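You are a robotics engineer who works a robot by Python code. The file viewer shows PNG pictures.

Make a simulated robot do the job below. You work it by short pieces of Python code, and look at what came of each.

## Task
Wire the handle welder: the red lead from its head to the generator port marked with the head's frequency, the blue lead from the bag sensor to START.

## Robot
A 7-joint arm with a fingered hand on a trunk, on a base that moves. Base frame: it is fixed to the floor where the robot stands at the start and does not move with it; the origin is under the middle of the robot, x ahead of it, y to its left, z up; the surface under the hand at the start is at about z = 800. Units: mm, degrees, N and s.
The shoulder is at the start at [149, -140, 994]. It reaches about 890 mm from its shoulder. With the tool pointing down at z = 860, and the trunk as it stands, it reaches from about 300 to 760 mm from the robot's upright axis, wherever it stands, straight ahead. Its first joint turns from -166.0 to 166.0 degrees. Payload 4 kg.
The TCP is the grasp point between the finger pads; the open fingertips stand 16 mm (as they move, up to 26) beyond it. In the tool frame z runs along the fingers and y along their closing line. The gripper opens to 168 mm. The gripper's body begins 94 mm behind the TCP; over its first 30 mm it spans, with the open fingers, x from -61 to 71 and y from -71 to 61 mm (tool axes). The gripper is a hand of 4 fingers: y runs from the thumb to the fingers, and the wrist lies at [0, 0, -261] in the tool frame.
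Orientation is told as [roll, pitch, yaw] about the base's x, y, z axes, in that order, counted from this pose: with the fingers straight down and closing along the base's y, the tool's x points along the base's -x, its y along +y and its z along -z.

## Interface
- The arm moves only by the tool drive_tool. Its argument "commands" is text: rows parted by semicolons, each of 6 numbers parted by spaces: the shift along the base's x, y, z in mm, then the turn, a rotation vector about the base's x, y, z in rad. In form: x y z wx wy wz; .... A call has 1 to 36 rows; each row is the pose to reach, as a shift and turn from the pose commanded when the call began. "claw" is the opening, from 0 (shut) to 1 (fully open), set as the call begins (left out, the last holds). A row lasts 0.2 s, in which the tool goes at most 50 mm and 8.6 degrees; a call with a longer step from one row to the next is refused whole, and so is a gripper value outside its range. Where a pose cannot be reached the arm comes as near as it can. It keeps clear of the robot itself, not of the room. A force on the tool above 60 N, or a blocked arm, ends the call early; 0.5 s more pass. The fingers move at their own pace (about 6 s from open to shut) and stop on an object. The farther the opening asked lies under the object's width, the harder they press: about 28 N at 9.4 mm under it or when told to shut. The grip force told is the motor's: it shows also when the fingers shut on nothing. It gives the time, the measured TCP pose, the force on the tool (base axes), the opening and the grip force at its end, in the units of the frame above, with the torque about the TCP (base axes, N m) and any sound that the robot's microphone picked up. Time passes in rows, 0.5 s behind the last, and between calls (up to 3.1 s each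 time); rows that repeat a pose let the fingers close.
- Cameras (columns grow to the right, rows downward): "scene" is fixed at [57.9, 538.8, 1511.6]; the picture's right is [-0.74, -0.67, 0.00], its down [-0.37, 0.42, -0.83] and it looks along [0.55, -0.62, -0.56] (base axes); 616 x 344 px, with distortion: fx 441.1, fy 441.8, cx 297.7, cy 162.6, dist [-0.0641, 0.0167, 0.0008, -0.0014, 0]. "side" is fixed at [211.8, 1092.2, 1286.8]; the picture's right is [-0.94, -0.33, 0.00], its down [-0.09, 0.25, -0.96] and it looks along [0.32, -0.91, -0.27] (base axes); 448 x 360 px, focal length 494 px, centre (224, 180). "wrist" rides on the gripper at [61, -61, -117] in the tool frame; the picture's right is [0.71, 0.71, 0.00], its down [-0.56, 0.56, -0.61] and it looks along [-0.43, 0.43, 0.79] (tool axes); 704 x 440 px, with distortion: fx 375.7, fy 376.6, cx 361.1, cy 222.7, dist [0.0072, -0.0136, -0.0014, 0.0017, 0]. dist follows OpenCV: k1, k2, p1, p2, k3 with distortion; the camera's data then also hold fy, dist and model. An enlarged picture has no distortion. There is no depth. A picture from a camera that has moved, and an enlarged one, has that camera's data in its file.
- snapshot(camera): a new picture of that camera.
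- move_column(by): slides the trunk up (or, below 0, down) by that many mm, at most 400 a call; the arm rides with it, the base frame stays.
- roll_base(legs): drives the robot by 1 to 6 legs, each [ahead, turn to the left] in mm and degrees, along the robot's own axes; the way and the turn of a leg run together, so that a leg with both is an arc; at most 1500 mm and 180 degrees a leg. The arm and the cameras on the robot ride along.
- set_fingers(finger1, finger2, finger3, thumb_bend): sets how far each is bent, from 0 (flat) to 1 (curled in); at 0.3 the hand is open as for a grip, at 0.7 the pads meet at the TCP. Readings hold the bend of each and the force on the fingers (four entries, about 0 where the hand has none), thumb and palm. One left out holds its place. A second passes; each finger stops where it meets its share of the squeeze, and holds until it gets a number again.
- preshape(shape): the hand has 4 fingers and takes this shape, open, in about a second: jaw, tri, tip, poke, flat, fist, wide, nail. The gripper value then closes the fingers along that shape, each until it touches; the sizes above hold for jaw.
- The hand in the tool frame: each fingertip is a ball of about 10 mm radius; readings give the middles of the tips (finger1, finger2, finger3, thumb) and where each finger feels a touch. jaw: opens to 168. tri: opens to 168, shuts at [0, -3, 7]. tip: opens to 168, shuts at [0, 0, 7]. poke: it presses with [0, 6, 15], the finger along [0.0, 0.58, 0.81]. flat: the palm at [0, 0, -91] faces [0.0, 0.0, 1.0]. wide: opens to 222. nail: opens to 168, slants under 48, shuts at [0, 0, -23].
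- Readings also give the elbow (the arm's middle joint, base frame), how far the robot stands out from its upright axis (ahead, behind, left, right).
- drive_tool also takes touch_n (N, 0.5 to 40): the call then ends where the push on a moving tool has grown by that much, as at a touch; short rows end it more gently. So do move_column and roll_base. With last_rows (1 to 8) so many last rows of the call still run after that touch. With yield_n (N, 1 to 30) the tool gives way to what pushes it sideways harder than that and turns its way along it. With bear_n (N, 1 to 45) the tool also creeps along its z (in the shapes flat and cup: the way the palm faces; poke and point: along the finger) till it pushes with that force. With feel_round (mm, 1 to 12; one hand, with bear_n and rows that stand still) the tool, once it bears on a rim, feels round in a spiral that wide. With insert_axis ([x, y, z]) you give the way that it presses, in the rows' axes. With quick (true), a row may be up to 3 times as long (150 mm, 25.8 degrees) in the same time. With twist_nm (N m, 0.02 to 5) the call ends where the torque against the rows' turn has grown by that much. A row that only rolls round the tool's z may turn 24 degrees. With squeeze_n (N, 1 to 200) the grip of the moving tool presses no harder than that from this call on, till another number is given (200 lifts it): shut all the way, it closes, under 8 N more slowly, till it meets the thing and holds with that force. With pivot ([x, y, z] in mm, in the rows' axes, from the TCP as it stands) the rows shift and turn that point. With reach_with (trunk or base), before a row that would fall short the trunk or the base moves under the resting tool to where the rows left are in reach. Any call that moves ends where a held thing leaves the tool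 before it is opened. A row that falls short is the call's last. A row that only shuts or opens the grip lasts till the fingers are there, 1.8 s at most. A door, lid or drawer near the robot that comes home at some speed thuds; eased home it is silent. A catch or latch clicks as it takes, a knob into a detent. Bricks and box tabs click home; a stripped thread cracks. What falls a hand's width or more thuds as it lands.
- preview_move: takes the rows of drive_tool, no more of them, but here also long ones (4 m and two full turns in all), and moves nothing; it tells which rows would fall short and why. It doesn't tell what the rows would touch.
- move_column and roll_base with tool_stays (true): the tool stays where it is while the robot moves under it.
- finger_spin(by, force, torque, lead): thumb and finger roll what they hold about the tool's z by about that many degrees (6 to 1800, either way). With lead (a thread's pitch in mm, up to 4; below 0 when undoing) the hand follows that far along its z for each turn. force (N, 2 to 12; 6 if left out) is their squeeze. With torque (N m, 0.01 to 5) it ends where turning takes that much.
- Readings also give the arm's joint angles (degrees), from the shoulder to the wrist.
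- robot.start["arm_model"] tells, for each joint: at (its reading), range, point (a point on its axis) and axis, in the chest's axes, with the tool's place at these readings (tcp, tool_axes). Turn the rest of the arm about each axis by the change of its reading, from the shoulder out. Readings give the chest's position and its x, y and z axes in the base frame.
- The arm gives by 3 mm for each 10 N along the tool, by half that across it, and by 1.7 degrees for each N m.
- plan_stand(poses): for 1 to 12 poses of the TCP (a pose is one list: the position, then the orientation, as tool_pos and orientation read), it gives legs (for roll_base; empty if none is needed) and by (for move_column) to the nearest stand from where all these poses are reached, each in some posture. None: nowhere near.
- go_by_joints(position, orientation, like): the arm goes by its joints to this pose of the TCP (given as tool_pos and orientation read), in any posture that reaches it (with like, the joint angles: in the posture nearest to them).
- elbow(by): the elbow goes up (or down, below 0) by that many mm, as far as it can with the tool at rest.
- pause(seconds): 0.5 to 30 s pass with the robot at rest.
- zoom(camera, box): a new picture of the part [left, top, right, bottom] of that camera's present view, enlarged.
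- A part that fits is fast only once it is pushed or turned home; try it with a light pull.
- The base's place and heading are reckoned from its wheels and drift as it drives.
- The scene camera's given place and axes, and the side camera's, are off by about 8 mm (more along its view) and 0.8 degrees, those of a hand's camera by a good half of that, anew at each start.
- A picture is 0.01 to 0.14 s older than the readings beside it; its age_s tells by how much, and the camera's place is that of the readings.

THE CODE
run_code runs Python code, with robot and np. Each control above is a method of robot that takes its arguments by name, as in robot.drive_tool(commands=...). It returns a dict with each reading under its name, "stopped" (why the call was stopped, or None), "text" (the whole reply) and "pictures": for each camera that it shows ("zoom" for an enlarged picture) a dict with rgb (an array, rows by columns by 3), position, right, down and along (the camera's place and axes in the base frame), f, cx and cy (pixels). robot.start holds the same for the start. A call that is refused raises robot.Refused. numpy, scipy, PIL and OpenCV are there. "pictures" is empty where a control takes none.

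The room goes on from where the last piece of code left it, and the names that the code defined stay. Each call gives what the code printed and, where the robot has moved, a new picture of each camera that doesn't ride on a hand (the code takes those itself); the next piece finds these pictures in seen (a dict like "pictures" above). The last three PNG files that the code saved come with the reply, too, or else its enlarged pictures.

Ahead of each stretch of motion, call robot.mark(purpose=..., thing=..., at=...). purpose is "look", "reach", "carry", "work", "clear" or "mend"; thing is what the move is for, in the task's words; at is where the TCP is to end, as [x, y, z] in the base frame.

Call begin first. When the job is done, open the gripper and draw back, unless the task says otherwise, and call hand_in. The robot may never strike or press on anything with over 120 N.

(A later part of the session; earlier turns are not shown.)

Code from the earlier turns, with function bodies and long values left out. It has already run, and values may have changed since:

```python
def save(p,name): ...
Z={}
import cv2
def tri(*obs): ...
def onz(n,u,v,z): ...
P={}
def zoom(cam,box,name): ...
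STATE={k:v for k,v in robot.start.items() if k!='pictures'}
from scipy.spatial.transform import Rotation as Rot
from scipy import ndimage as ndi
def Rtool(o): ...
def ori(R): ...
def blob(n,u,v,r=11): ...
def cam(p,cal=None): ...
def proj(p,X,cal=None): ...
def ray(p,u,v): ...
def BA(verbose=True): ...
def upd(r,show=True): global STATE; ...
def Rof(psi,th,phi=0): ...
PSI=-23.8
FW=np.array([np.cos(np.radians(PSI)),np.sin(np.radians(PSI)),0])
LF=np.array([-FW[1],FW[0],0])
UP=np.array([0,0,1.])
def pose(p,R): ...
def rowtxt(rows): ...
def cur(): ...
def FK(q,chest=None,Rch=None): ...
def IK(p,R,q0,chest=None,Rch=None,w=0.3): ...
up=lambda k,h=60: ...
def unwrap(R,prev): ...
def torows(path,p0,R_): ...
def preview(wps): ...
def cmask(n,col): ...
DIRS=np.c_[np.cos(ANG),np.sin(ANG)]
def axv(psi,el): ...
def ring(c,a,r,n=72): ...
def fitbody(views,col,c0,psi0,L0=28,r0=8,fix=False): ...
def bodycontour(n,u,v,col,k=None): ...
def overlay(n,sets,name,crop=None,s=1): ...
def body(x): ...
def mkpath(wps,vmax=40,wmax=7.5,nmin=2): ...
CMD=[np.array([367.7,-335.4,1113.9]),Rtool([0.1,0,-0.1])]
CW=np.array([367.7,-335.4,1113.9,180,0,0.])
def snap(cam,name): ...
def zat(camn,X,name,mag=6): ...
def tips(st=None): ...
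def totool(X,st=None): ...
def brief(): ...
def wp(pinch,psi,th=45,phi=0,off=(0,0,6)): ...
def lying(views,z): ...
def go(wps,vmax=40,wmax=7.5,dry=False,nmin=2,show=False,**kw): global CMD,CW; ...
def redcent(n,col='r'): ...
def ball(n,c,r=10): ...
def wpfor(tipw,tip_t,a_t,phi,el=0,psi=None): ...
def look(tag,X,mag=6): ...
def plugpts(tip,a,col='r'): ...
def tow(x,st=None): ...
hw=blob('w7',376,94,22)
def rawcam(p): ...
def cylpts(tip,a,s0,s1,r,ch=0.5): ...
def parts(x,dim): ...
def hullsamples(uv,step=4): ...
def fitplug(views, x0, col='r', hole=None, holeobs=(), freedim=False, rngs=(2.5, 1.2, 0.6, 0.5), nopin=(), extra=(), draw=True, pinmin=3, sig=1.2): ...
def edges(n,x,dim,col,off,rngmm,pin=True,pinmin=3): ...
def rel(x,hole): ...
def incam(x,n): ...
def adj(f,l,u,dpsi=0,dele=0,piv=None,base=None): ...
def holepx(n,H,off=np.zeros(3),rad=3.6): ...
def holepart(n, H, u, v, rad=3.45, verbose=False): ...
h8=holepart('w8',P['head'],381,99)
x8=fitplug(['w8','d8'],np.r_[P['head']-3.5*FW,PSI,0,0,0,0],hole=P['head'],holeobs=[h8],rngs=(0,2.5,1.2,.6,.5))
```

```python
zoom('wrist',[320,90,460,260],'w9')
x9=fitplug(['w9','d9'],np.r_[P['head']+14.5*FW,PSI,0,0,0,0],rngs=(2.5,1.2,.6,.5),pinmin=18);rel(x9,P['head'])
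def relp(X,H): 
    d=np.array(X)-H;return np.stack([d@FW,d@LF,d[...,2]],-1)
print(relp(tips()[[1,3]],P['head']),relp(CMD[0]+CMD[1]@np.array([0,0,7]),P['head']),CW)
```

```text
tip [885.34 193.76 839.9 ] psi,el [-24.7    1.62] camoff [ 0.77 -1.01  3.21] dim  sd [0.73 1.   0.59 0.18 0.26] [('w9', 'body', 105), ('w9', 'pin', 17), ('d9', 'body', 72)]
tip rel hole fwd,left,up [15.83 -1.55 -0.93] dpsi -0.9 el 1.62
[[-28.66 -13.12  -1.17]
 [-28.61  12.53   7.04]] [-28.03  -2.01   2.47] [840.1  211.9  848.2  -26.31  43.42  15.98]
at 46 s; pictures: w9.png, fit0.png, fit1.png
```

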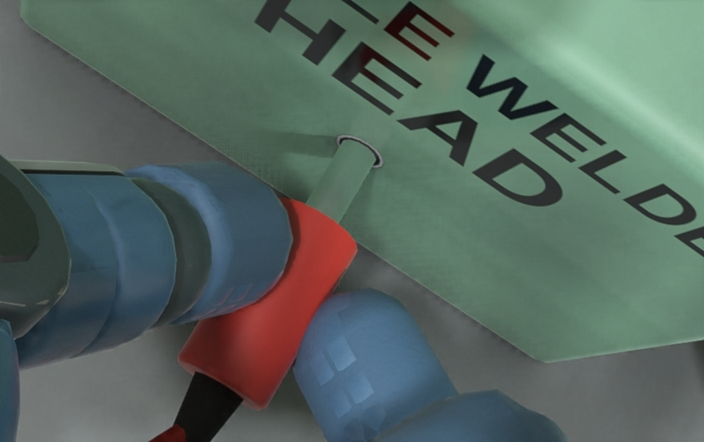

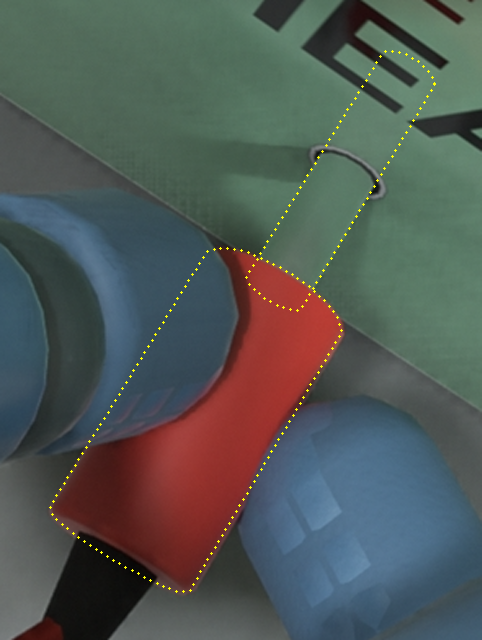

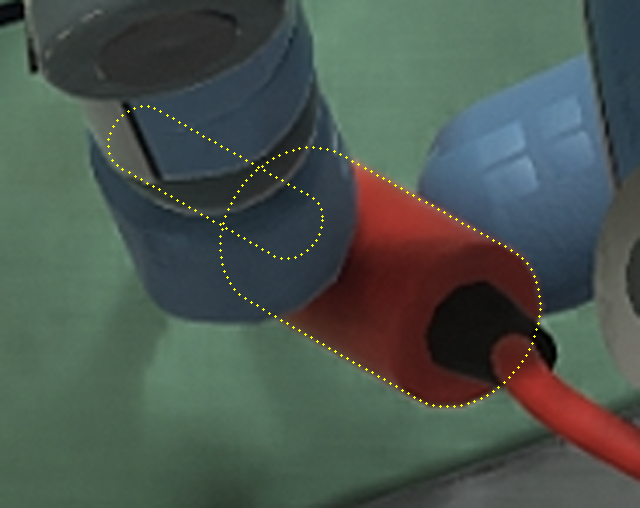

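```python
upd(robot.set_fingers(finger2=0.655,thumb_bend=0.655),False);brief()
go([adj(-5,2.7,-4.0)],vmax=4)
zat('side',P['head']-20*FW,'d9',7);zoom('wrist',[320,90,460,260],'w9')
print(relp(tips()[[1,3]],P['head']))
```

```text
t 46.5 pos [839.9, 212.4, 847.9] ori [-21.7, 41.5, 139.0] F [-0.2, -0.7, 0.6] [0.08, -0.17, 0.31] T [-0.01, 0.03, -0.01] 
  bend [0.0, 0.65, 1.0, 0.64] ff [0.0, 0.0, 0.0, 0.1, 0.1, 0.0] tips [[126.2, 0.0, -14.8], [0.0, 20.8, 5.7], [24.3, -0.1, -52.5], [-0.4, -21.2, 6.3]] q [-37.2, 16.6, 59.0, 69.6, 21.8, 9.3, 131.5] stop None
  > opening: 114.6
  > grasp_force: 0.1
t 47.6 pos [836.7, 217.6, 846.1] ori [-22.2, 41.5, 138.1] F [0.3, 0.2, -0.3] None T [0.01, 0.02, 0.01] 
  bend [0.0, 0.65, 1.0, 0.64] ff [0.0, 0.1, 0.0, 0.1, 0.1, 0.1] tips [[126.2, 0.0, -14.8], [0.0, 20.8, 5.7], [24.3, -0.1, -52.5], [0.3, -19.6, 7.2]] q [-37.8, 16.6, 59.4, 70.0, 22.3, 8.4, 132.7] stop None
  > opening: 114.5
  > grasp_force: 0.0
[[-35.33 -18.33  -4.57]
 [-32.06  20.55   6.02]]
at 48 s; pictures: scene, side, d9.png, w9.png
```

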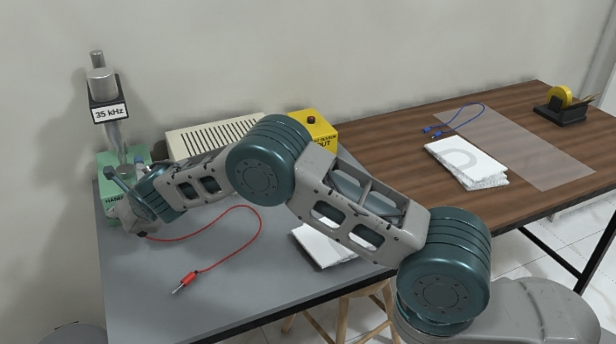

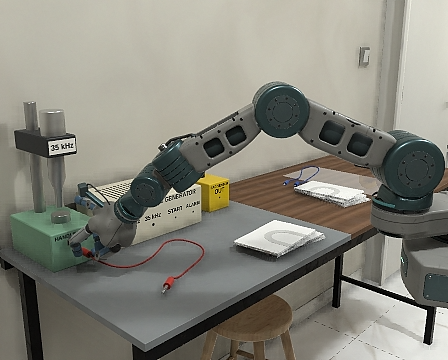

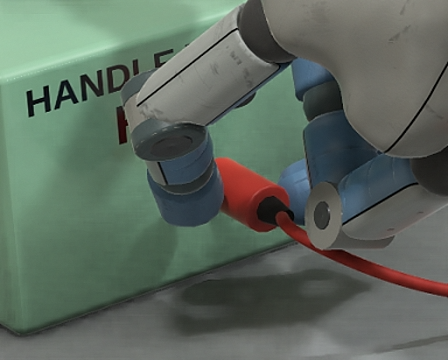

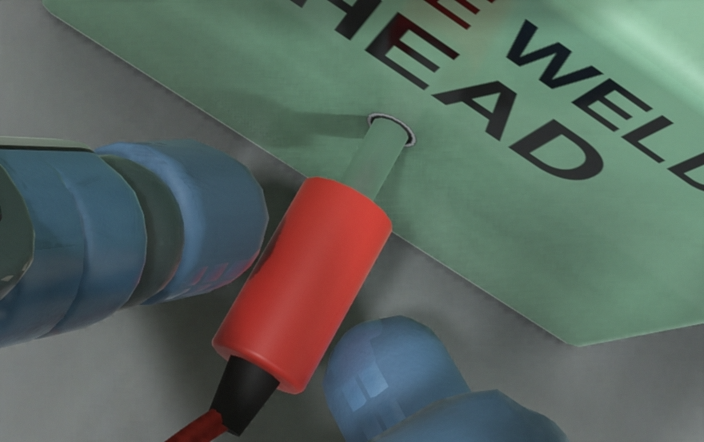

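```python
def settle(nmax=6):
    last=None
    for i in range(nmax):
        s=STATE;now=np.array([s['fingertips'][1],s['fingertips'][3]])
        print('  ',s['t'],s['bend'],s['finger forces'],now.tolist(),s.get('mean force'))
        if last is not None and np.abs(now-last).max()<0.3: break
        last=now;upd(robot.pause(seconds=0.5),False)
upd(robot.set_fingers(finger2=0.71,thumb_bend=0.70),False);settle();brief()
zat('side',P['head']-20*FW,'d9',7);zoom('wrist',[320,90,460,260],'w9')
```

```text
48.8 [0.0, 0.64, 1.0, 0.7] [0.0, 5.9, 0.0, 0.0, 9.2, 0.0] [[0.0, 19.2, 10.4], [0.2, -10.7, 7.8]] [-0.56, 1.88, 2.29]
   49.3 [0.0, 0.64, 1.0, 0.7] [0.0, 6.0, 0.1, 0.0, 9.4, 0.0] [[0.0, 19.2, 10.4], [0.2, -10.7, 7.8]] [0.69, 2.86, 2.49]
t 49.3 pos [837.4, 218.9, 845.7] ori [-22.5, 41.6, 138.1] F [0.3, 2.4, 2.7] [0.69, 2.86, 2.49] T [0.0, 0.02, -0.02] 
  bend [0.0, 0.64, 1.0, 0.7] ff [0.0, 6.0, 0.1, 0.0, 9.4, 0.0] tips [[126.2, 0.0, -14.8], [0.0, 19.2, 10.4], [24.3, -0.1, -52.5], [0.2, -10.7, 7.8]] q [-37.9, 16.6, 59.3, 70.0, 22.3, 8.4, 132.7] stop None
  > opening: 113.6
  > grasp_force: 8.1
  > touch: [-, [-0.8, 10.7, 9.9], -, [-0.6, -4.2, 7.9]]
at 49 s; pictures: scene, side, d9.png, w9.png
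```

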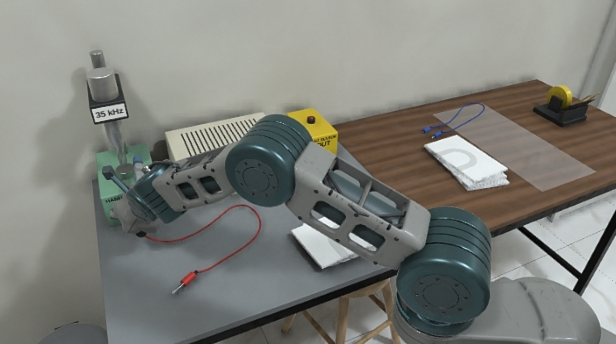

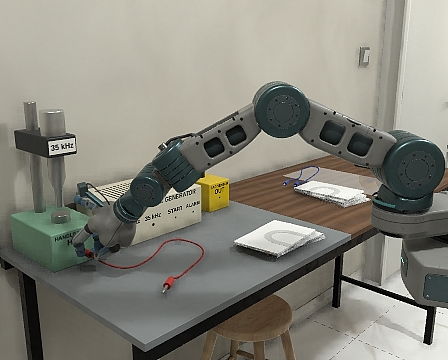

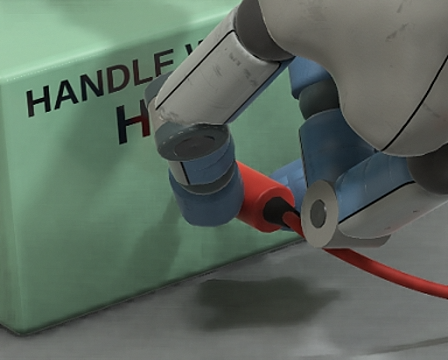

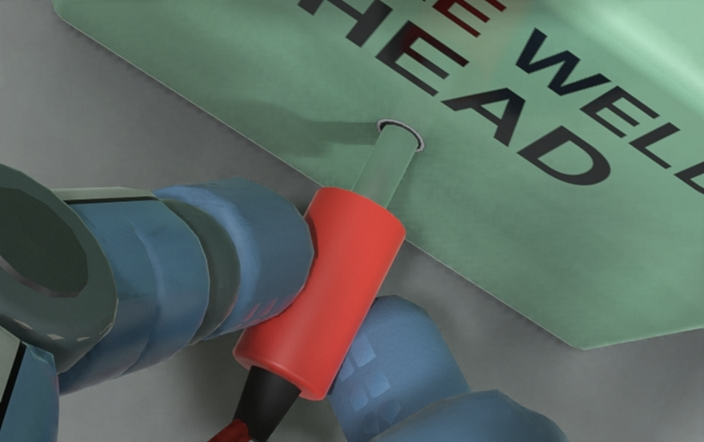

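```python
upd(robot.set_fingers(finger2=0.75),False);settle();brief()
zat('side',P['head']-20*FW,'d9',7);zoom('wrist',[320,90,460,260],'w9')
```

```text
50.4 [0.0, 0.64, 1.0, 0.69] [0.1, 9.3, 0.1, 0.0, 13.9, 0.0] [[-0.6, 17.4, 11.2], [0.2, -10.7, 7.8]] [0.23, 2.61, 2.37]
   50.9 [0.0, 0.64, 1.0, 0.69] [0.0, 9.3, 0.0, 0.0, 13.9, 0.0] [[-0.6, 17.4, 11.2], [-0.2, -10.1, 6.9]] [1.37, 3.34, 2.81]
   51.4 [0.0, 0.64, 1.0, 0.69] [0.0, 9.3, 0.0, 0.0, 13.9, 0.0] [[-0.6, 17.4, 11.2], [-0.2, -10.1, 6.9]] [1.93, 2.94, 3.07]
t 51.4 pos [837.8, 218.5, 845.7] ori [-22.5, 41.6, 138.0] F [0.7, 3.5, 3.1] [1.93, 2.94, 3.07] T [0.03, -0.01, 0.0] 
  bend [0.0, 0.64, 1.0, 0.69] ff [0.0, 9.3, 0.0, 0.0, 13.9, 0.0] tips [[126.2, 0.0, -14.8], [-0.6, 17.4, 11.2], [24.3, -0.1, -52.5], [-0.2, -10.1, 6.9]] q [-37.8, 16.6, 59.4, 69.8, 22.3, 8.5, 132.7] stop None
  > opening: 113.5
  > grasp_force: 11.5
  > touch: [-, [0.5, 12.6, 10.3], -, [0.2, -3.9, 7.8]]
at 51 s; pictures: scene, side, d9.png, w9.png
```

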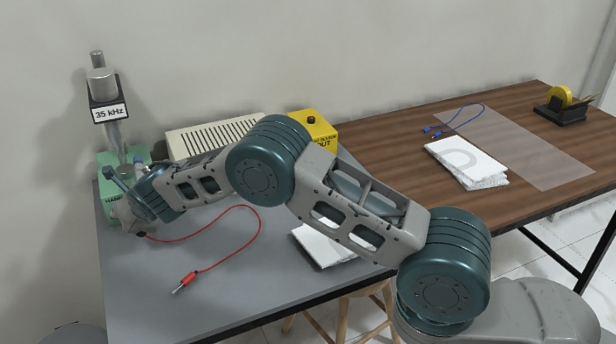

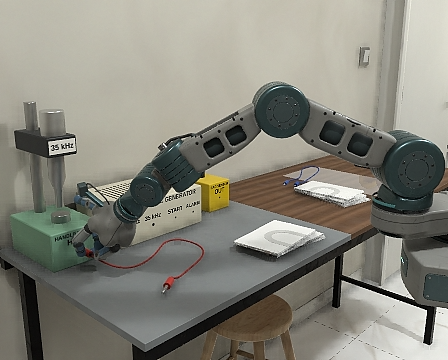

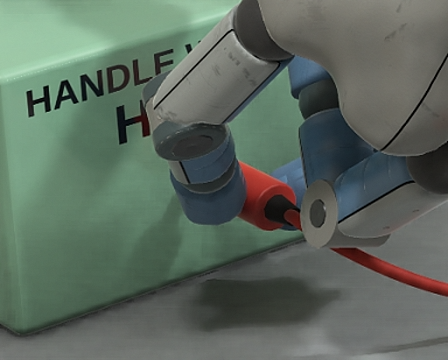

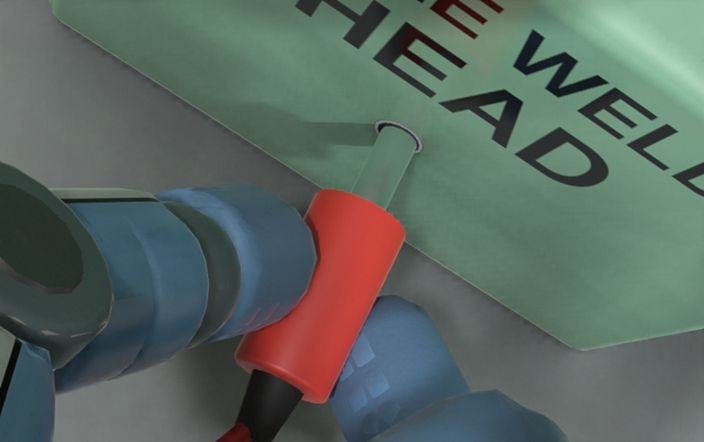

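```python
def Frel():
    F=np.array(STATE.get('mean force') or STATE['wrist_force']);print('F fwd,left,up',np.array([F@FW,F@LF,F[2]]))
go([adj(0.5,2.8,1.8)],vmax=2);Frel()
zat('side',P['head']-20*FW,'d9',7);zoom('wrist',[320,90,460,260],'w9')
```

```text
t 52.4 pos [837.4, 220.1, 846.1] ori [-22.1, 41.4, 138.0] F [0.0, 2.1, 1.3] None T [-0.01, 0.04, -0.09] 
  bend [0.0, 0.64, 1.0, 0.71] ff [0.0, 10.1, 0.0, 0.0, 11.9, 0.1] tips [[126.2, 0.0, -14.8], [-0.3, 19.6, 11.1], [24.3, -0.1, -52.5], [-0.4, -8.5, 6.0]] q [-37.8, 16.3, 59.7, 69.0, 22.6, 9.3, 132.7] stop None
  > opening: 113.2
  > grasp_force: 10.5
  > touch: [-, [0.2, 13.2, 9.4], -, [0.0, -3.4, 7.5]]
F fwd,left,up [-0.85  1.92  1.3 ]
at 52 s; pictures: scene, side, d9.png, w9.png
```

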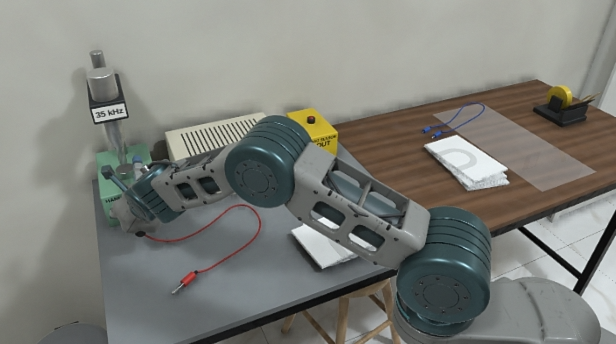

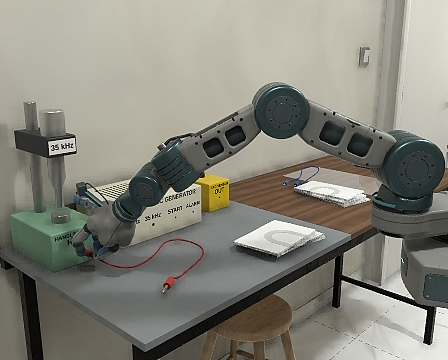

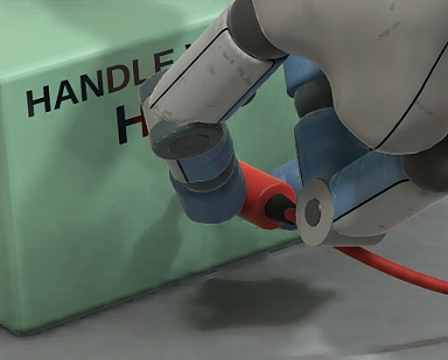

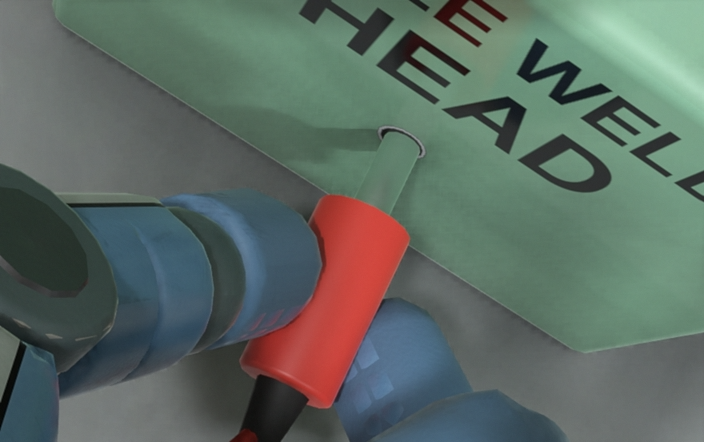

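```python
go([adj(1,2.8,1.0),adj(18,2.8,1.0)],vmax=1.8,touch_n=12);Frel()
zat('side',P['head']-20*FW,'d9',7);zoom('wrist',[320,90,460,260],'w9')
```

```text
STOPPED stopped in row 10: the held thing left the tool; the commanded pose is now the measured one
t 55.0 pos [849.8, 215.5, 845.4] ori [-21.2, 41.0, 138.5] F [2.1, -0.7, 0.5] None T [0.03, 0.03, -0.06] 
  bend [0.0, 0.64, 1.0, 0.71] ff [0.0, 9.4, 0.0, 0.0, 10.6, 0.0] tips [[126.2, 0.0, -14.8], [-0.3, 19.6, 11.1], [24.3, -0.1, -52.5], [0.3, -9.6, 6.0]] q [-36.3, 15.0, 62.0, 64.2, 22.8, 12.3, 131.4] stop stopped in row 10: the held thing left the tool; the commanded pose is now the measured one
  > opening: 113.3
  > grasp_force: 9.6
  > touch: [-, [0.8, 12.0, 8.9], -, [1.6, -2.7, 7.8]]
  > stopped in row 10: the held thing left the tool; the commanded pose is now the measured one
F fwd,left,up [2.2  0.21 0.5 ]
at 55 s; pictures: scene, side, d9.png, w9.png
```

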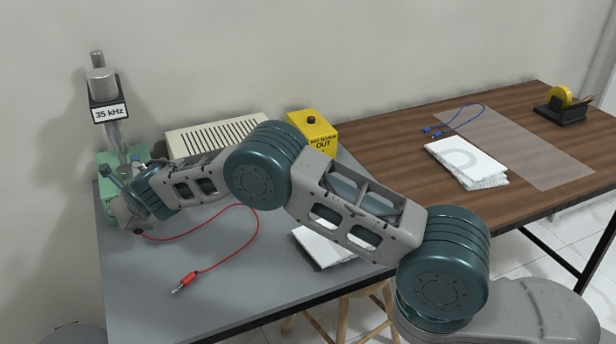

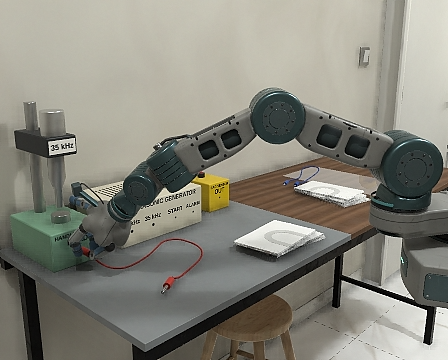

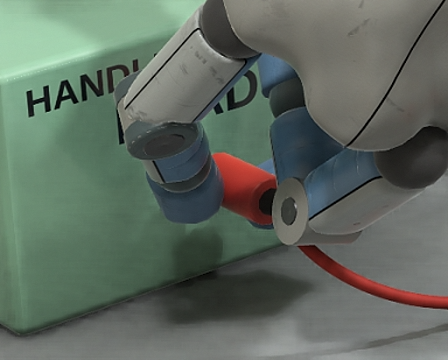

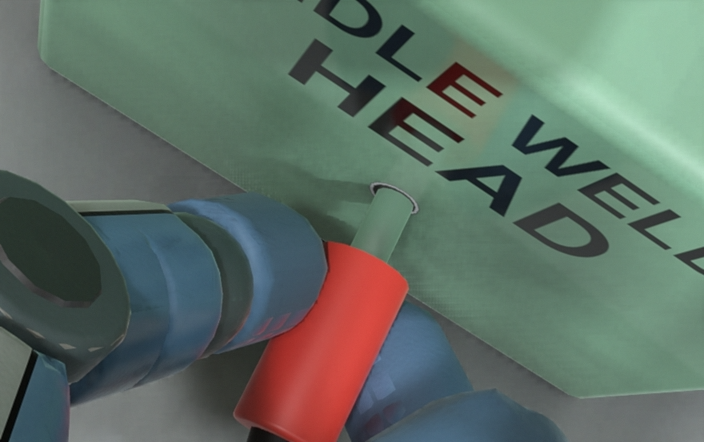

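```python
zoom('wrist',[320,100,470,280],'w9')
x9=fitplug(['w9','d9'],np.r_[P['head']+16.5*FW,PSI,0,0,0,0],rngs=(2.5,1.2,.6,.5),pinmin=20,draw=False);rel(x9,P['head'])
print(relp(tips()[[1,3]],P['head']),relp(CMD[0]+CMD[1]@np.array([0,0,7]),P['head']),CW,ori(Rof(*CW[3:])))
upd(robot.set_fingers(finger2=0.625,thumb_bend=0.66),False);brief()
zat('side',P['head']-20*FW,'d9',7);zoom('wrist',[320,100,470,280],'w9')
x9=fitplug(['w9','d9'],np.r_[P['head']+16.5*FW,PSI,0,0,0,0],rngs=(2.5,1.2,.6,.5),pinmin=20);rel(x9,P['head'])
print(relp(x9[:3]-58.4*axv(*x9[3:5]),P['head']))
```

```text
tip [886.32 195.89 841.82] psi,el [-21.28   1.15] camoff [0.69 0.05 0.75] dim  sd [0.69 0.98 0.54 0.17 0.24] [('w9', 'body', 105), ('w9', 'pin', 12), ('d9', 'body', 64)]
tip rel hole fwd,left,up [15.86  0.79  0.99] dpsi 2.52 el 1.15
[[-19.11 -13.    -8.79]
 [-20.54  14.1    3.16]] [-20.61   5.11  -0.36] [849.8  215.5  845.4  -26.31  43.42  15.98] [-21.52  41.36 139.08]
t 56.7 pos [847.7, 217.4, 844.7] ori [-21.2, 41.0, 138.6] F [0.1, -0.7, 0.0] [0.22, 0.19, 0.02] T [0.01, 0.02, -0.01] 
  bend [0.0, 0.62, 1.0, 0.66] ff [0.0, 0.0, 0.0, 0.0, 0.0, 0.0] tips [[126.2, 0.0, -14.8], [-0.3, 27.4, 7.1], [24.3, -0.1, -52.5], [-0.1, -17.6, 5.8]] q [-36.3, 15.0, 62.0, 64.3, 22.8, 12.2, 131.4] stop None
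  > opening: 113.9
  > grasp_force: 0.0
tip [885.92 195.74 841.44] psi,el [-22.66   1.03] camoff [0.66 0.62 0.71] dim  sd [0.67 0.94 0.51 0.14 0.22] [('w9', 'body', 128), ('w9', 'pin', 14), ('d9', 'body', 102)]
tip rel hole fwd,left,up [15.56  0.49  0.61] dpsi 1.14 el 1.03
[-42.82  -0.67  -0.45]
at 57 s; pictures: scene, side, w9.png, fit0.png, fit1.png
```

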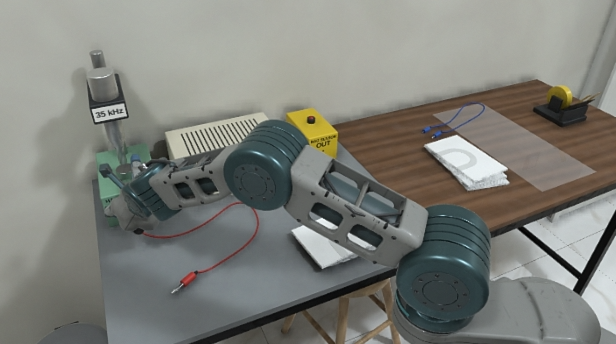

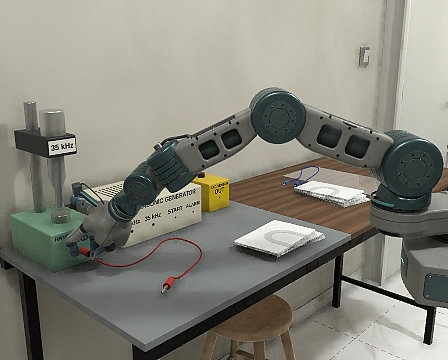

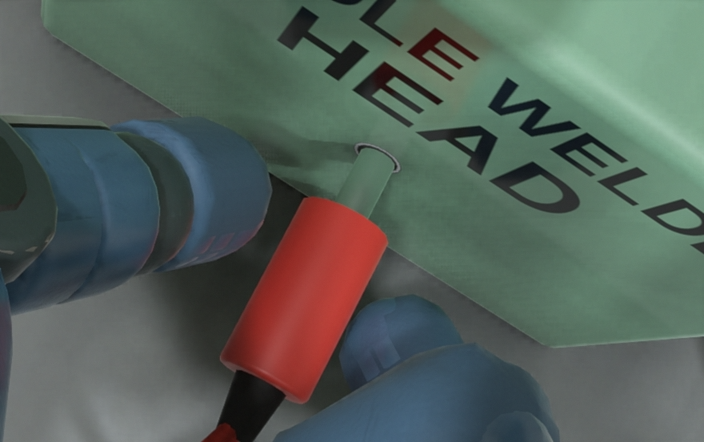

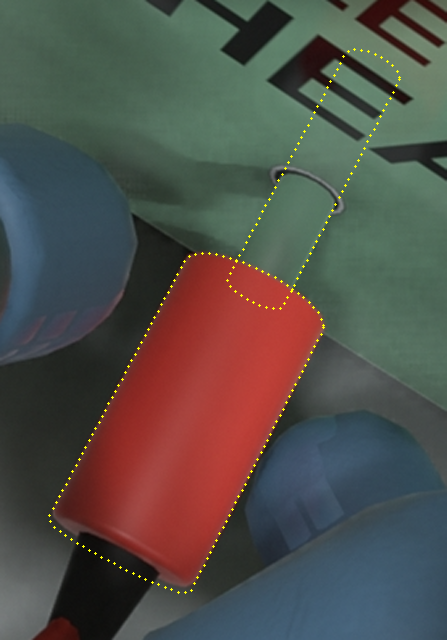

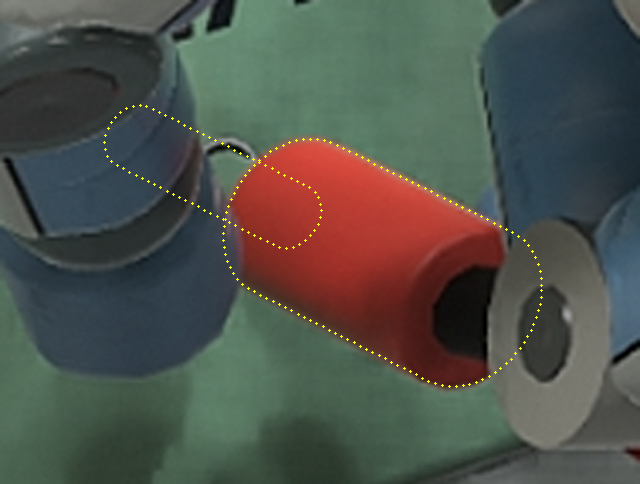

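```python
RCT=Rot.from_rotvec(np.radians([-35.93,-14.87,43.33])).as_matrix()
th6=tri(('s6',383,166),('d6',313,164))[0];f26=tri(('s6',316,130),('d6',198,154))[0]
print(th6,f26,(th6+f26)/2)
x6=fitplug(['w6','s6','d6'],np.array([671.6,278.7,831.8,100,-2]),draw=False)
o,Rc=rawcam(Z['w6']);Rt=Rc@RCT.T
def wray(n,u,v,off):
    q=dict(Z[n]);q['position']=np.array(q['position'])+off;return (q,u,v)
th6=tri(('s6',383,166),('d6',313,164),wray('w6',272,250,x6[5:8]))[0];f26=tri(('s6',316,130),('d6',198,154),wray('w6',378,338,x6[5:8]))[0]
c=(th6+f26)/2
OCT=(o+x6[5:8]-c)@Rt+np.array([-0.25,-1.9,7.9]);print('camera in tool',OCT)
a6=axv(*x6[3:5]);d=c-x6[:3];print('pinch vs axis',d@a6,d-(d@a6)*a6)
def hand(n,off,pt=(0,0,6.3)):
    o,Rc=rawcam(Z[n]);Rt=Rc@RCT.T;return o+off+Rt@(np.array(pt)-OCT)
print(relp(hand('w9',x9[5:8]),P['head']))
```

```text
[665.51 231.83 836.34] [695.83 238.03 837.22] [680.67 234.93 836.78]
tip [671.72 279.02 831.85] psi,el [100.79  -1.05] camoff [-0.81 -0.62  3.14] dim  sd [0.19 0.11 0.32 0.2  0.38] [('w6', 'body', 98), ('w6', 'pin', 62), ('s6', 'body', 88), ('d6', 'body', 75)]
camera in tool [  61.79  -64.06 -118.77]
pinch vs axis -45.189057033525295 [0.61 0.19 4.01]
[-23.32   3.37  -2.2 ]
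at 57 s; pictures: none, as the robot has not moved
```

```python
go([adj(-20,-2,0.3),adj(-30,-5.0,0.4)],vmax=8)
upd(robot.set_fingers(finger2=0.675,thumb_bend=0.675),False);settle(3);brief()
zat('side',P['head']-30*FW,'d10',8);zoom('wrist',[300,100,460,280],'w10')
print(relp(tips()[[1,3]],P['head']))
```

```text
t 58.2 pos [819.0, 223.3, 845.3] ori [-21.6, 41.4, 139.1] F [-0.5, -0.2, 0.1] None T [0.01, 0.02, 0.01] 
  bend [0.0, 0.62, 1.0, 0.66] ff [0.0, 0.0, 0.0, 0.1, 0.0, 0.1] tips [[126.2, 0.0, -14.8], [0.1, 26.3, 7.5], [24.3, -0.1, -52.5], [-0.1, -17.6, 5.8]] q [-39.6, 17.5, 56.5, 75.5, 22.5, 6.4, 133.7] stop None
  > opening: 113.9
  > grasp_force: 0.1
   59.1 [0.0, 0.67, 1.0, 0.67] [0.0, 0.0, 0.0, 0.0, 0.1, 0.0] [[0.3, 16.1, 6.5], [-0.2, -15.2, 7.0]] [-0.04, -0.27, 0.03]
   59.6 [0.0, 0.67, 1.0, 0.67] [0.0, 0.0, 0.1, 0.1, 0.1, 0.0] [[0.3, 16.1, 6.5], [-0.2, -15.2, 7.0]] [0.19, -0.11, 0.0]
t 59.6 pos [819.2, 224.1, 845.0] ori [-21.5, 41.3, 139.1] F [-0.6, 0.1, -0.2] [0.19, -0.11, 0.0] T [-0.02, -0.01, -0.03] 
  bend [0.0, 0.67, 1.0, 0.67] ff [0.0, 0.0, 0.1, 0.1, 0.1, 0.0] tips [[126.2, 0.0, -14.8], [0.3, 16.1, 6.5], [24.3, -0.1, -52.5], [-0.2, -15.2, 7.0]] q [-39.6, 17.5, 56.5, 75.6, 22.5, 6.4, 133.7] stop None
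  > opening: 113.8
  > grasp_force: 0.2
[[-52.88 -14.91  -4.61]
 [-51.57  15.35   3.33]]
at 60 s; pictures: scene, side, d10.png, w10.png
```

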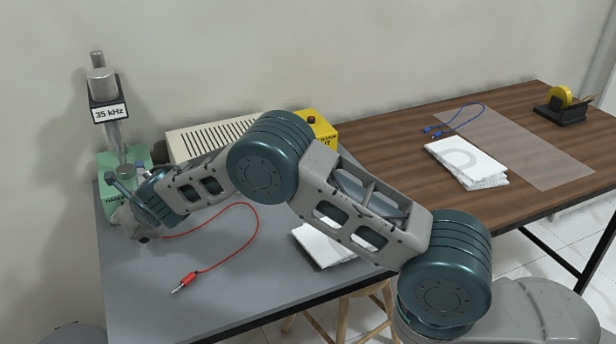

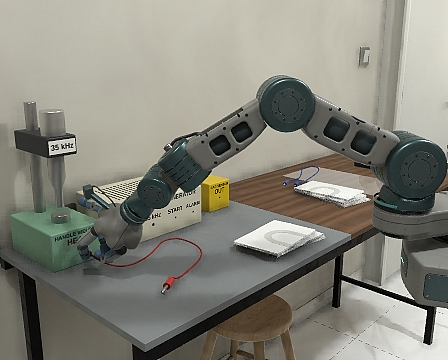

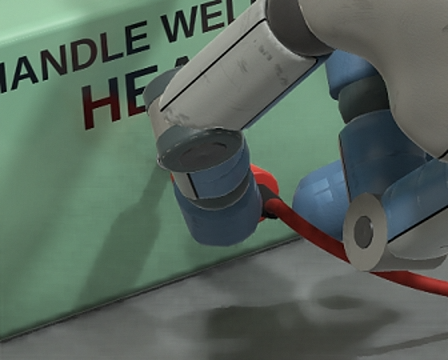

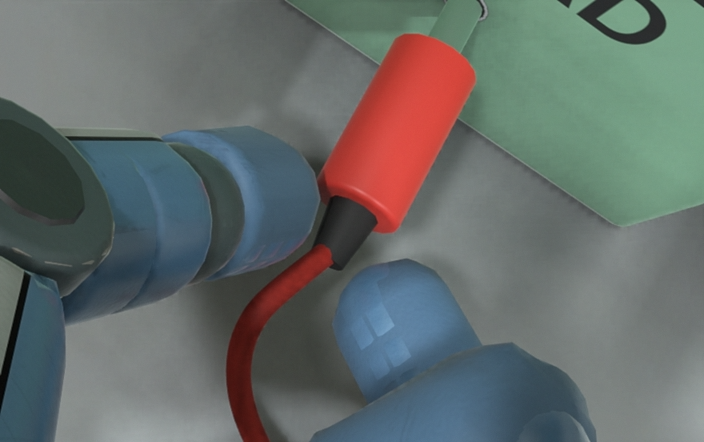

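```python
upd(robot.set_fingers(finger2=0.703,thumb_bend=0.695),False);settle(4);brief()
zat('side',P['head']-30*FW,'d10',8);zoom('wrist',[300,100,460,280],'w10')
```

```text
61.1 [0.0, 0.69, 1.0, 0.69] [0.0, 2.9, 0.0, 0.0, 0.9, 0.0] [[0.0, 11.0, 6.2], [0.2, -11.3, 7.2]] [-0.19, 0.06, 0.17]
   61.6 [0.0, 0.69, 1.0, 0.69] [0.1, 4.1, 0.0, 0.1, 1.0, 0.0] [[0.1, 10.4, 7.8], [-0.2, -12.6, 6.9]] [-0.39, 0.35, 0.14]
   62.1 [0.0, 0.7, 1.0, 0.68] [0.0, 4.4, 0.1, 0.0, 1.0, 0.1] [[0.0, 8.6, 7.6], [-0.3, -13.0, 6.7]] [-1.21, 0.03, 0.1]
   62.6 [0.0, 0.7, 1.0, 0.68] [0.0, 4.5, 0.0, 0.0, 0.9, 0.0] [[0.0, 8.6, 7.6], [-0.3, -13.0, 6.7]] [-1.27, -0.32, 0.15]
t 62.6 pos [818.8, 224.3, 845.1] ori [-21.4, 41.3, 139.2] F [-2.2, -0.4, 0.1] [-1.27, -0.32, 0.15] T [0.0, 0.03, -0.01] 
  bend [0.0, 0.7, 1.0, 0.68] ff [0.0, 4.5, 0.0, 0.0, 0.9, 0.0] tips [[126.2, 0.0, -14.8], [0.0, 8.6, 7.6], [24.3, -0.1, -52.5], [-0.3, -13.0, 6.7]] q [-39.6, 17.5, 56.5, 75.6, 22.6, 6.5, 133.7] stop None
  > opening: 113.5
  > grasp_force: 2.8
  > touch: [-, [-0.2, 1.0, 9.3], -, [-0.2, -5.5, 9.1]]
at 63 s; pictures: scene, side, d10.png, w10.png
```

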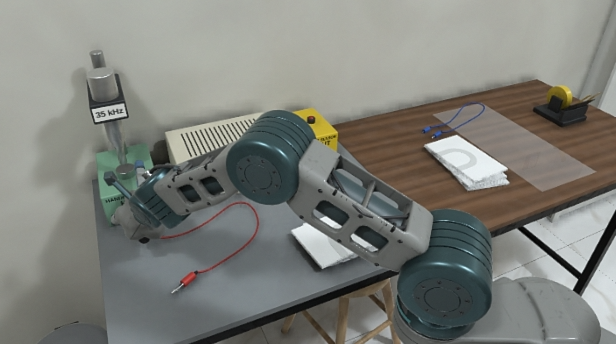

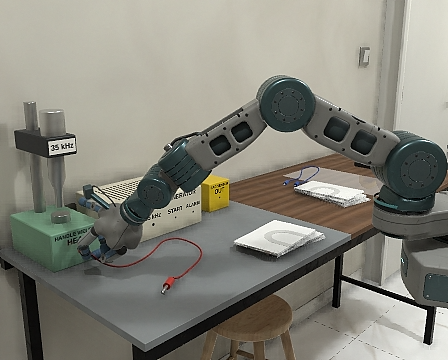

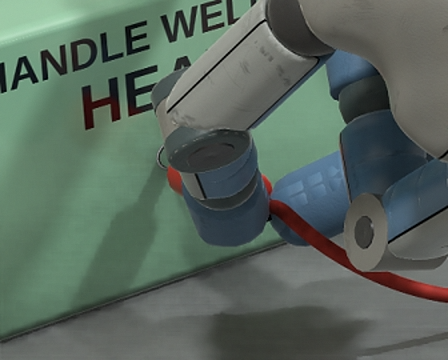

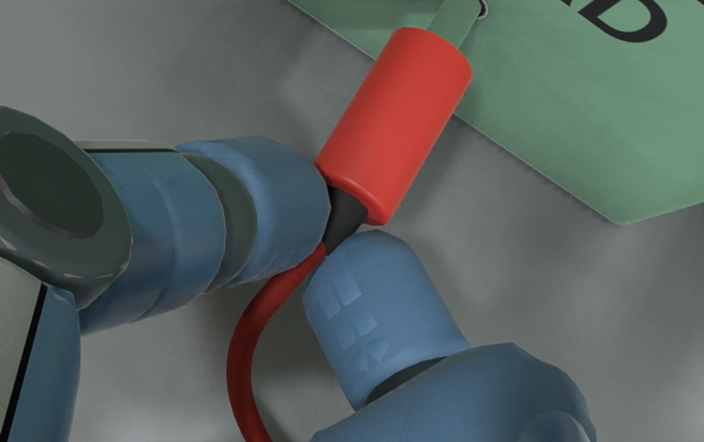

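```python
go([adj(20,0.5,0)],vmax=1.8,touch_n=22);Frel()
zat('side',P['head']-30*FW,'d10',8);zoom('wrist',[300,100,460,280],'w10')
```

```text
t 65.7 pos [830.3, 218.6, 844.1] ori [-21.1, 41.0, 139.6] F [-13.6, 0.9, 0.2] None T [-0.03, 0.04, -0.01] 
  bend [0.0, 0.69, 1.0, 0.69] ff [0.0, 10.2, 0.1, 0.0, 8.3, 0.1] tips [[126.2, 0.0, -14.8], [-0.6, 9.7, 8.0], [24.3, -0.1, -52.5], [-0.3, -13.0, 6.7]] q [-37.9, 16.5, 58.6, 71.3, 21.9, 8.8, 132.2] stop None
  > opening: 113.5
  > grasp_force: 9.4
  > touch: [-, [3.9, 5.3, 11.7], -, [3.3, -9.7, 11.9]]
F fwd,left,up [-12.81  -4.66   0.2 ]
at 66 s; pictures: scene, side, d10.png, w10.png
```

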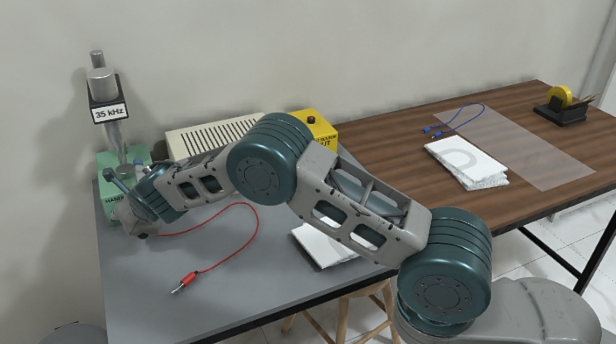

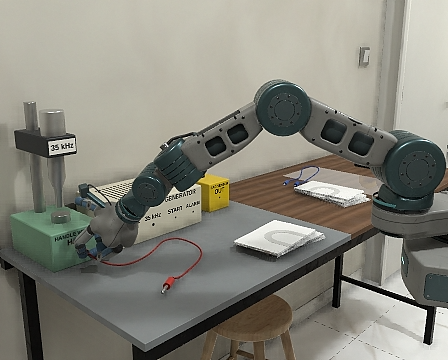

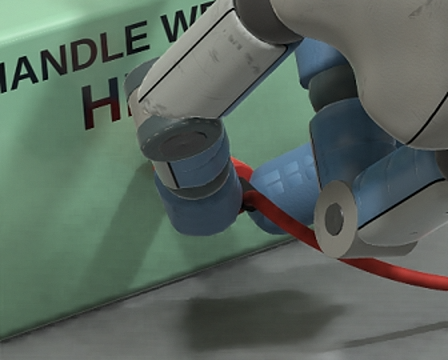

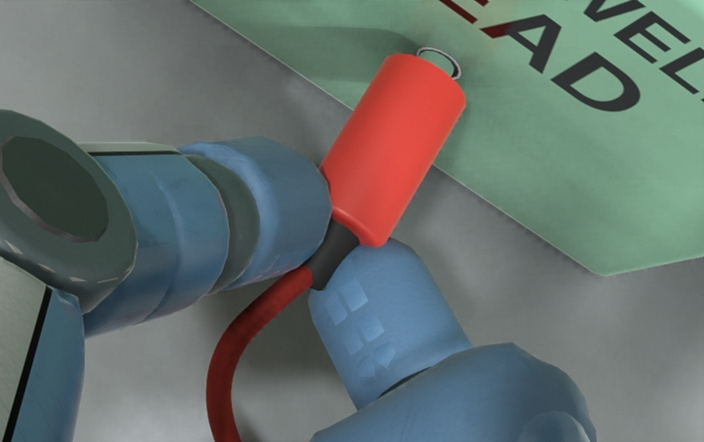

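```python
go([adj(3,-2,0),adj(11,-2.2,0)],vmax=1.5,touch_n=11);Frel()
zat('side',P['head']-30*FW,'d10',8);zoom('wrist',[300,100,460,280],'w10')
```

```text
STOPPED stopped in row 10: the force on the tool changed by as much as was asked; the commanded pose now lies on the row's line, as far along as the tool got
t 68.5 pos [834.7, 217.9, 845.2] ori [-20.8, 40.7, 140.3] F [-6.3, 1.7, 3.3] None T [-0.01, 0.02, -0.04] 
  bend [0.0, 0.69, 1.0, 0.69] ff [0.0, 4.2, 0.0, 0.1, 5.1, 0.1] tips [[126.2, 0.0, -14.8], [-0.1, 12.2, 8.4], [24.3, -0.1, -52.5], [0.3, -11.6, 7.0]] q [-37.2, 16.0, 59.1, 69.9, 21.3, 9.7, 131.3] stop stopped in row 10: the force on the tool changed by as much as was asked; the commanded pose now lies on the row's line, as far along as the tool got
  > opening: 113.5
  > grasp_force: 4.4
  > touch: [-, [4.2, 6.2, 11.1], -, [3.5, -8.2, 10.5]]
  > heard: snap
  > stopped in row 10: the force on the tool changed by as much as was asked; the commanded pose now lies on the row's line, as far along as the tool got
F fwd,left,up [-6.45 -0.99  3.3 ]
at 68 s; pictures: scene, side, d10.png, w10.png
```

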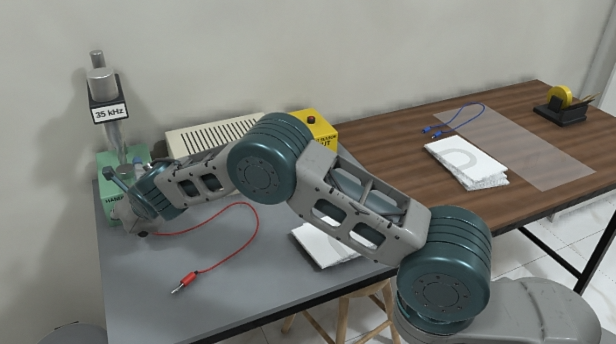

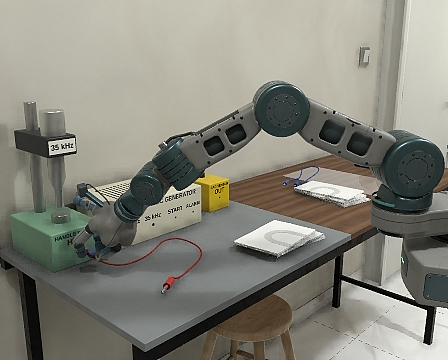

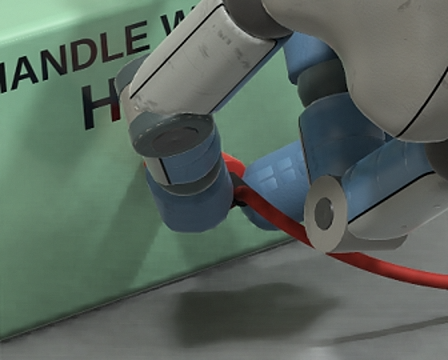

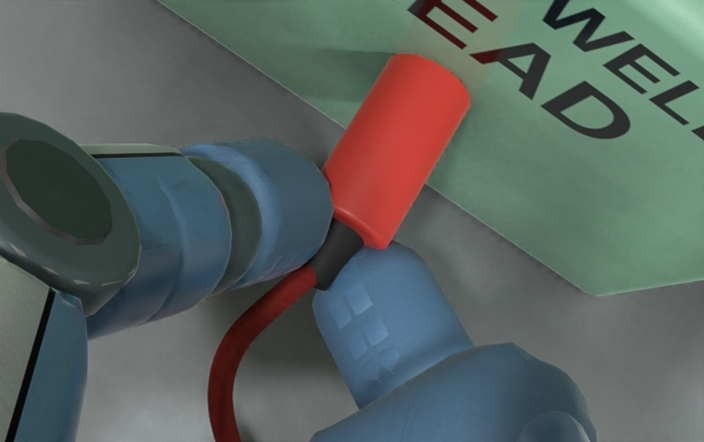

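```python
go([adj(-6,0,0.8)],vmax=2);Frel()
robot.mark(purpose='clear',thing='red lead plug',at=[float(v) for v in CW[:3]-25*FW+35*UP])
upd(robot.set_fingers(finger2=0.63,thumb_bend=0.63),False);brief()
zat('side',P['head']-20*FW,'d11',8);zoom('wrist',[330,70,470,240],'w11')
x=fitplug(['w11','d11'],np.r_[P['head']+28*FW,PSI,0,0,0,0],nopin=['w11']);rel(x,P['head'])
```

```text
t 69.7 pos [833.4, 218.6, 844.2] ori [-21.6, 41.5, 138.7] F [1.8, -0.3, 1.1] None T [-0.02, -0.02, 0.02] 
  bend [0.0, 0.69, 1.0, 0.69] ff [0.1, 2.9, 0.0, 0.0, 4.4, 0.0] tips [[126.2, 0.0, -14.8], [-0.5, 11.7, 6.7], [24.3, -0.1, -52.5], [0.3, -11.6, 7.0]] q [-37.8, 16.4, 59.0, 70.9, 22.4, 8.2, 132.6] stop None
  > opening: 113.4
  > grasp_force: 3.9
  > touch: [-, [0.7, 3.1, 8.3], -, [3.5, -6.2, 10.2]]
F fwd,left,up [1.77 0.45 1.1 ]
t 70.7 pos [833.4, 219.1, 842.8] ori [-21.5, 41.4, 138.9] F [-1.2, 0.8, -0.6] [0.6, -0.11, 0.24] T [0.01, 0.03, -0.03] 
  bend [0.0, 0.63, 1.0, 0.63] ff [0.1, 0.0, 0.0, 0.0, 0.1, 0.0] tips [[126.2, 0.0, -14.8], [-0.6, 23.8, 6.5], [24.3, -0.1, -52.5], [0.4, -24.6, 7.4]] q [-37.9, 16.4, 59.0, 71.0, 22.5, 8.3, 132.6] stop None
  > opening: 115.2
  > grasp_force: 0.1
tip [897.98 188.85 841.34] psi,el [-24.49   1.38] camoff [ 1.04 -0.52  2.58] dim  sd [0.66 0.94 0.52 0.17 0.3 ] [('w11', 'body', 136), ('d11', 'body', 60)]
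tip rel hole fwd,left,up [29.38 -0.95  0.51] dpsi -0.69 el 1.38
at 71 s; pictures: scene, side, w11.png, fit0.png, fit1.png
```

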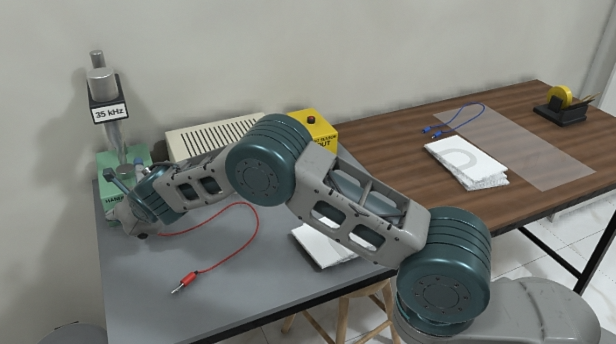

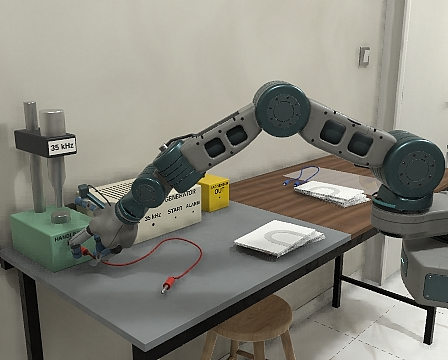

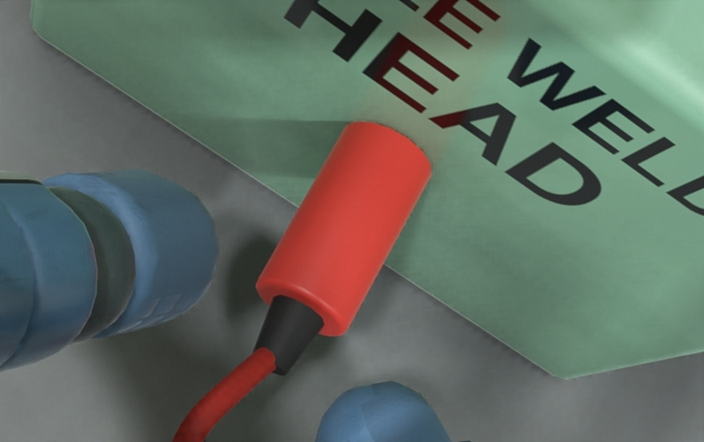

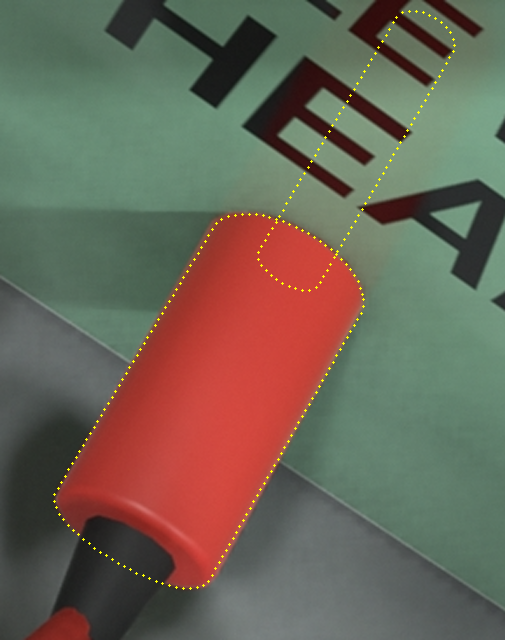

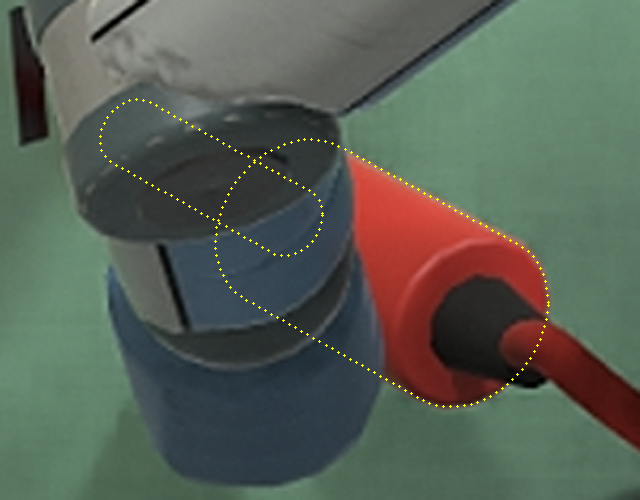

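```python
zat('scene',[630,240,808],'s12',6);zat('side',[630,240,808],'d12',7)
xr2=fitplug(['s12','d12'],np.r_[627,273,808.3,98,0],rngs=(4,2.5,1.2,.6))
```

```text
tip [627.83 273.78 805.59] psi,el [96.93 -3.25] camoff [ 0. -0. -0.] dim  sd [0.31 0.09 0.42 0.34 0.46] [('s12', 'body', 128), ('d12', 'body', 97)]
at 71 s; pictures: d12.png, fit0.png, fit1.png
```

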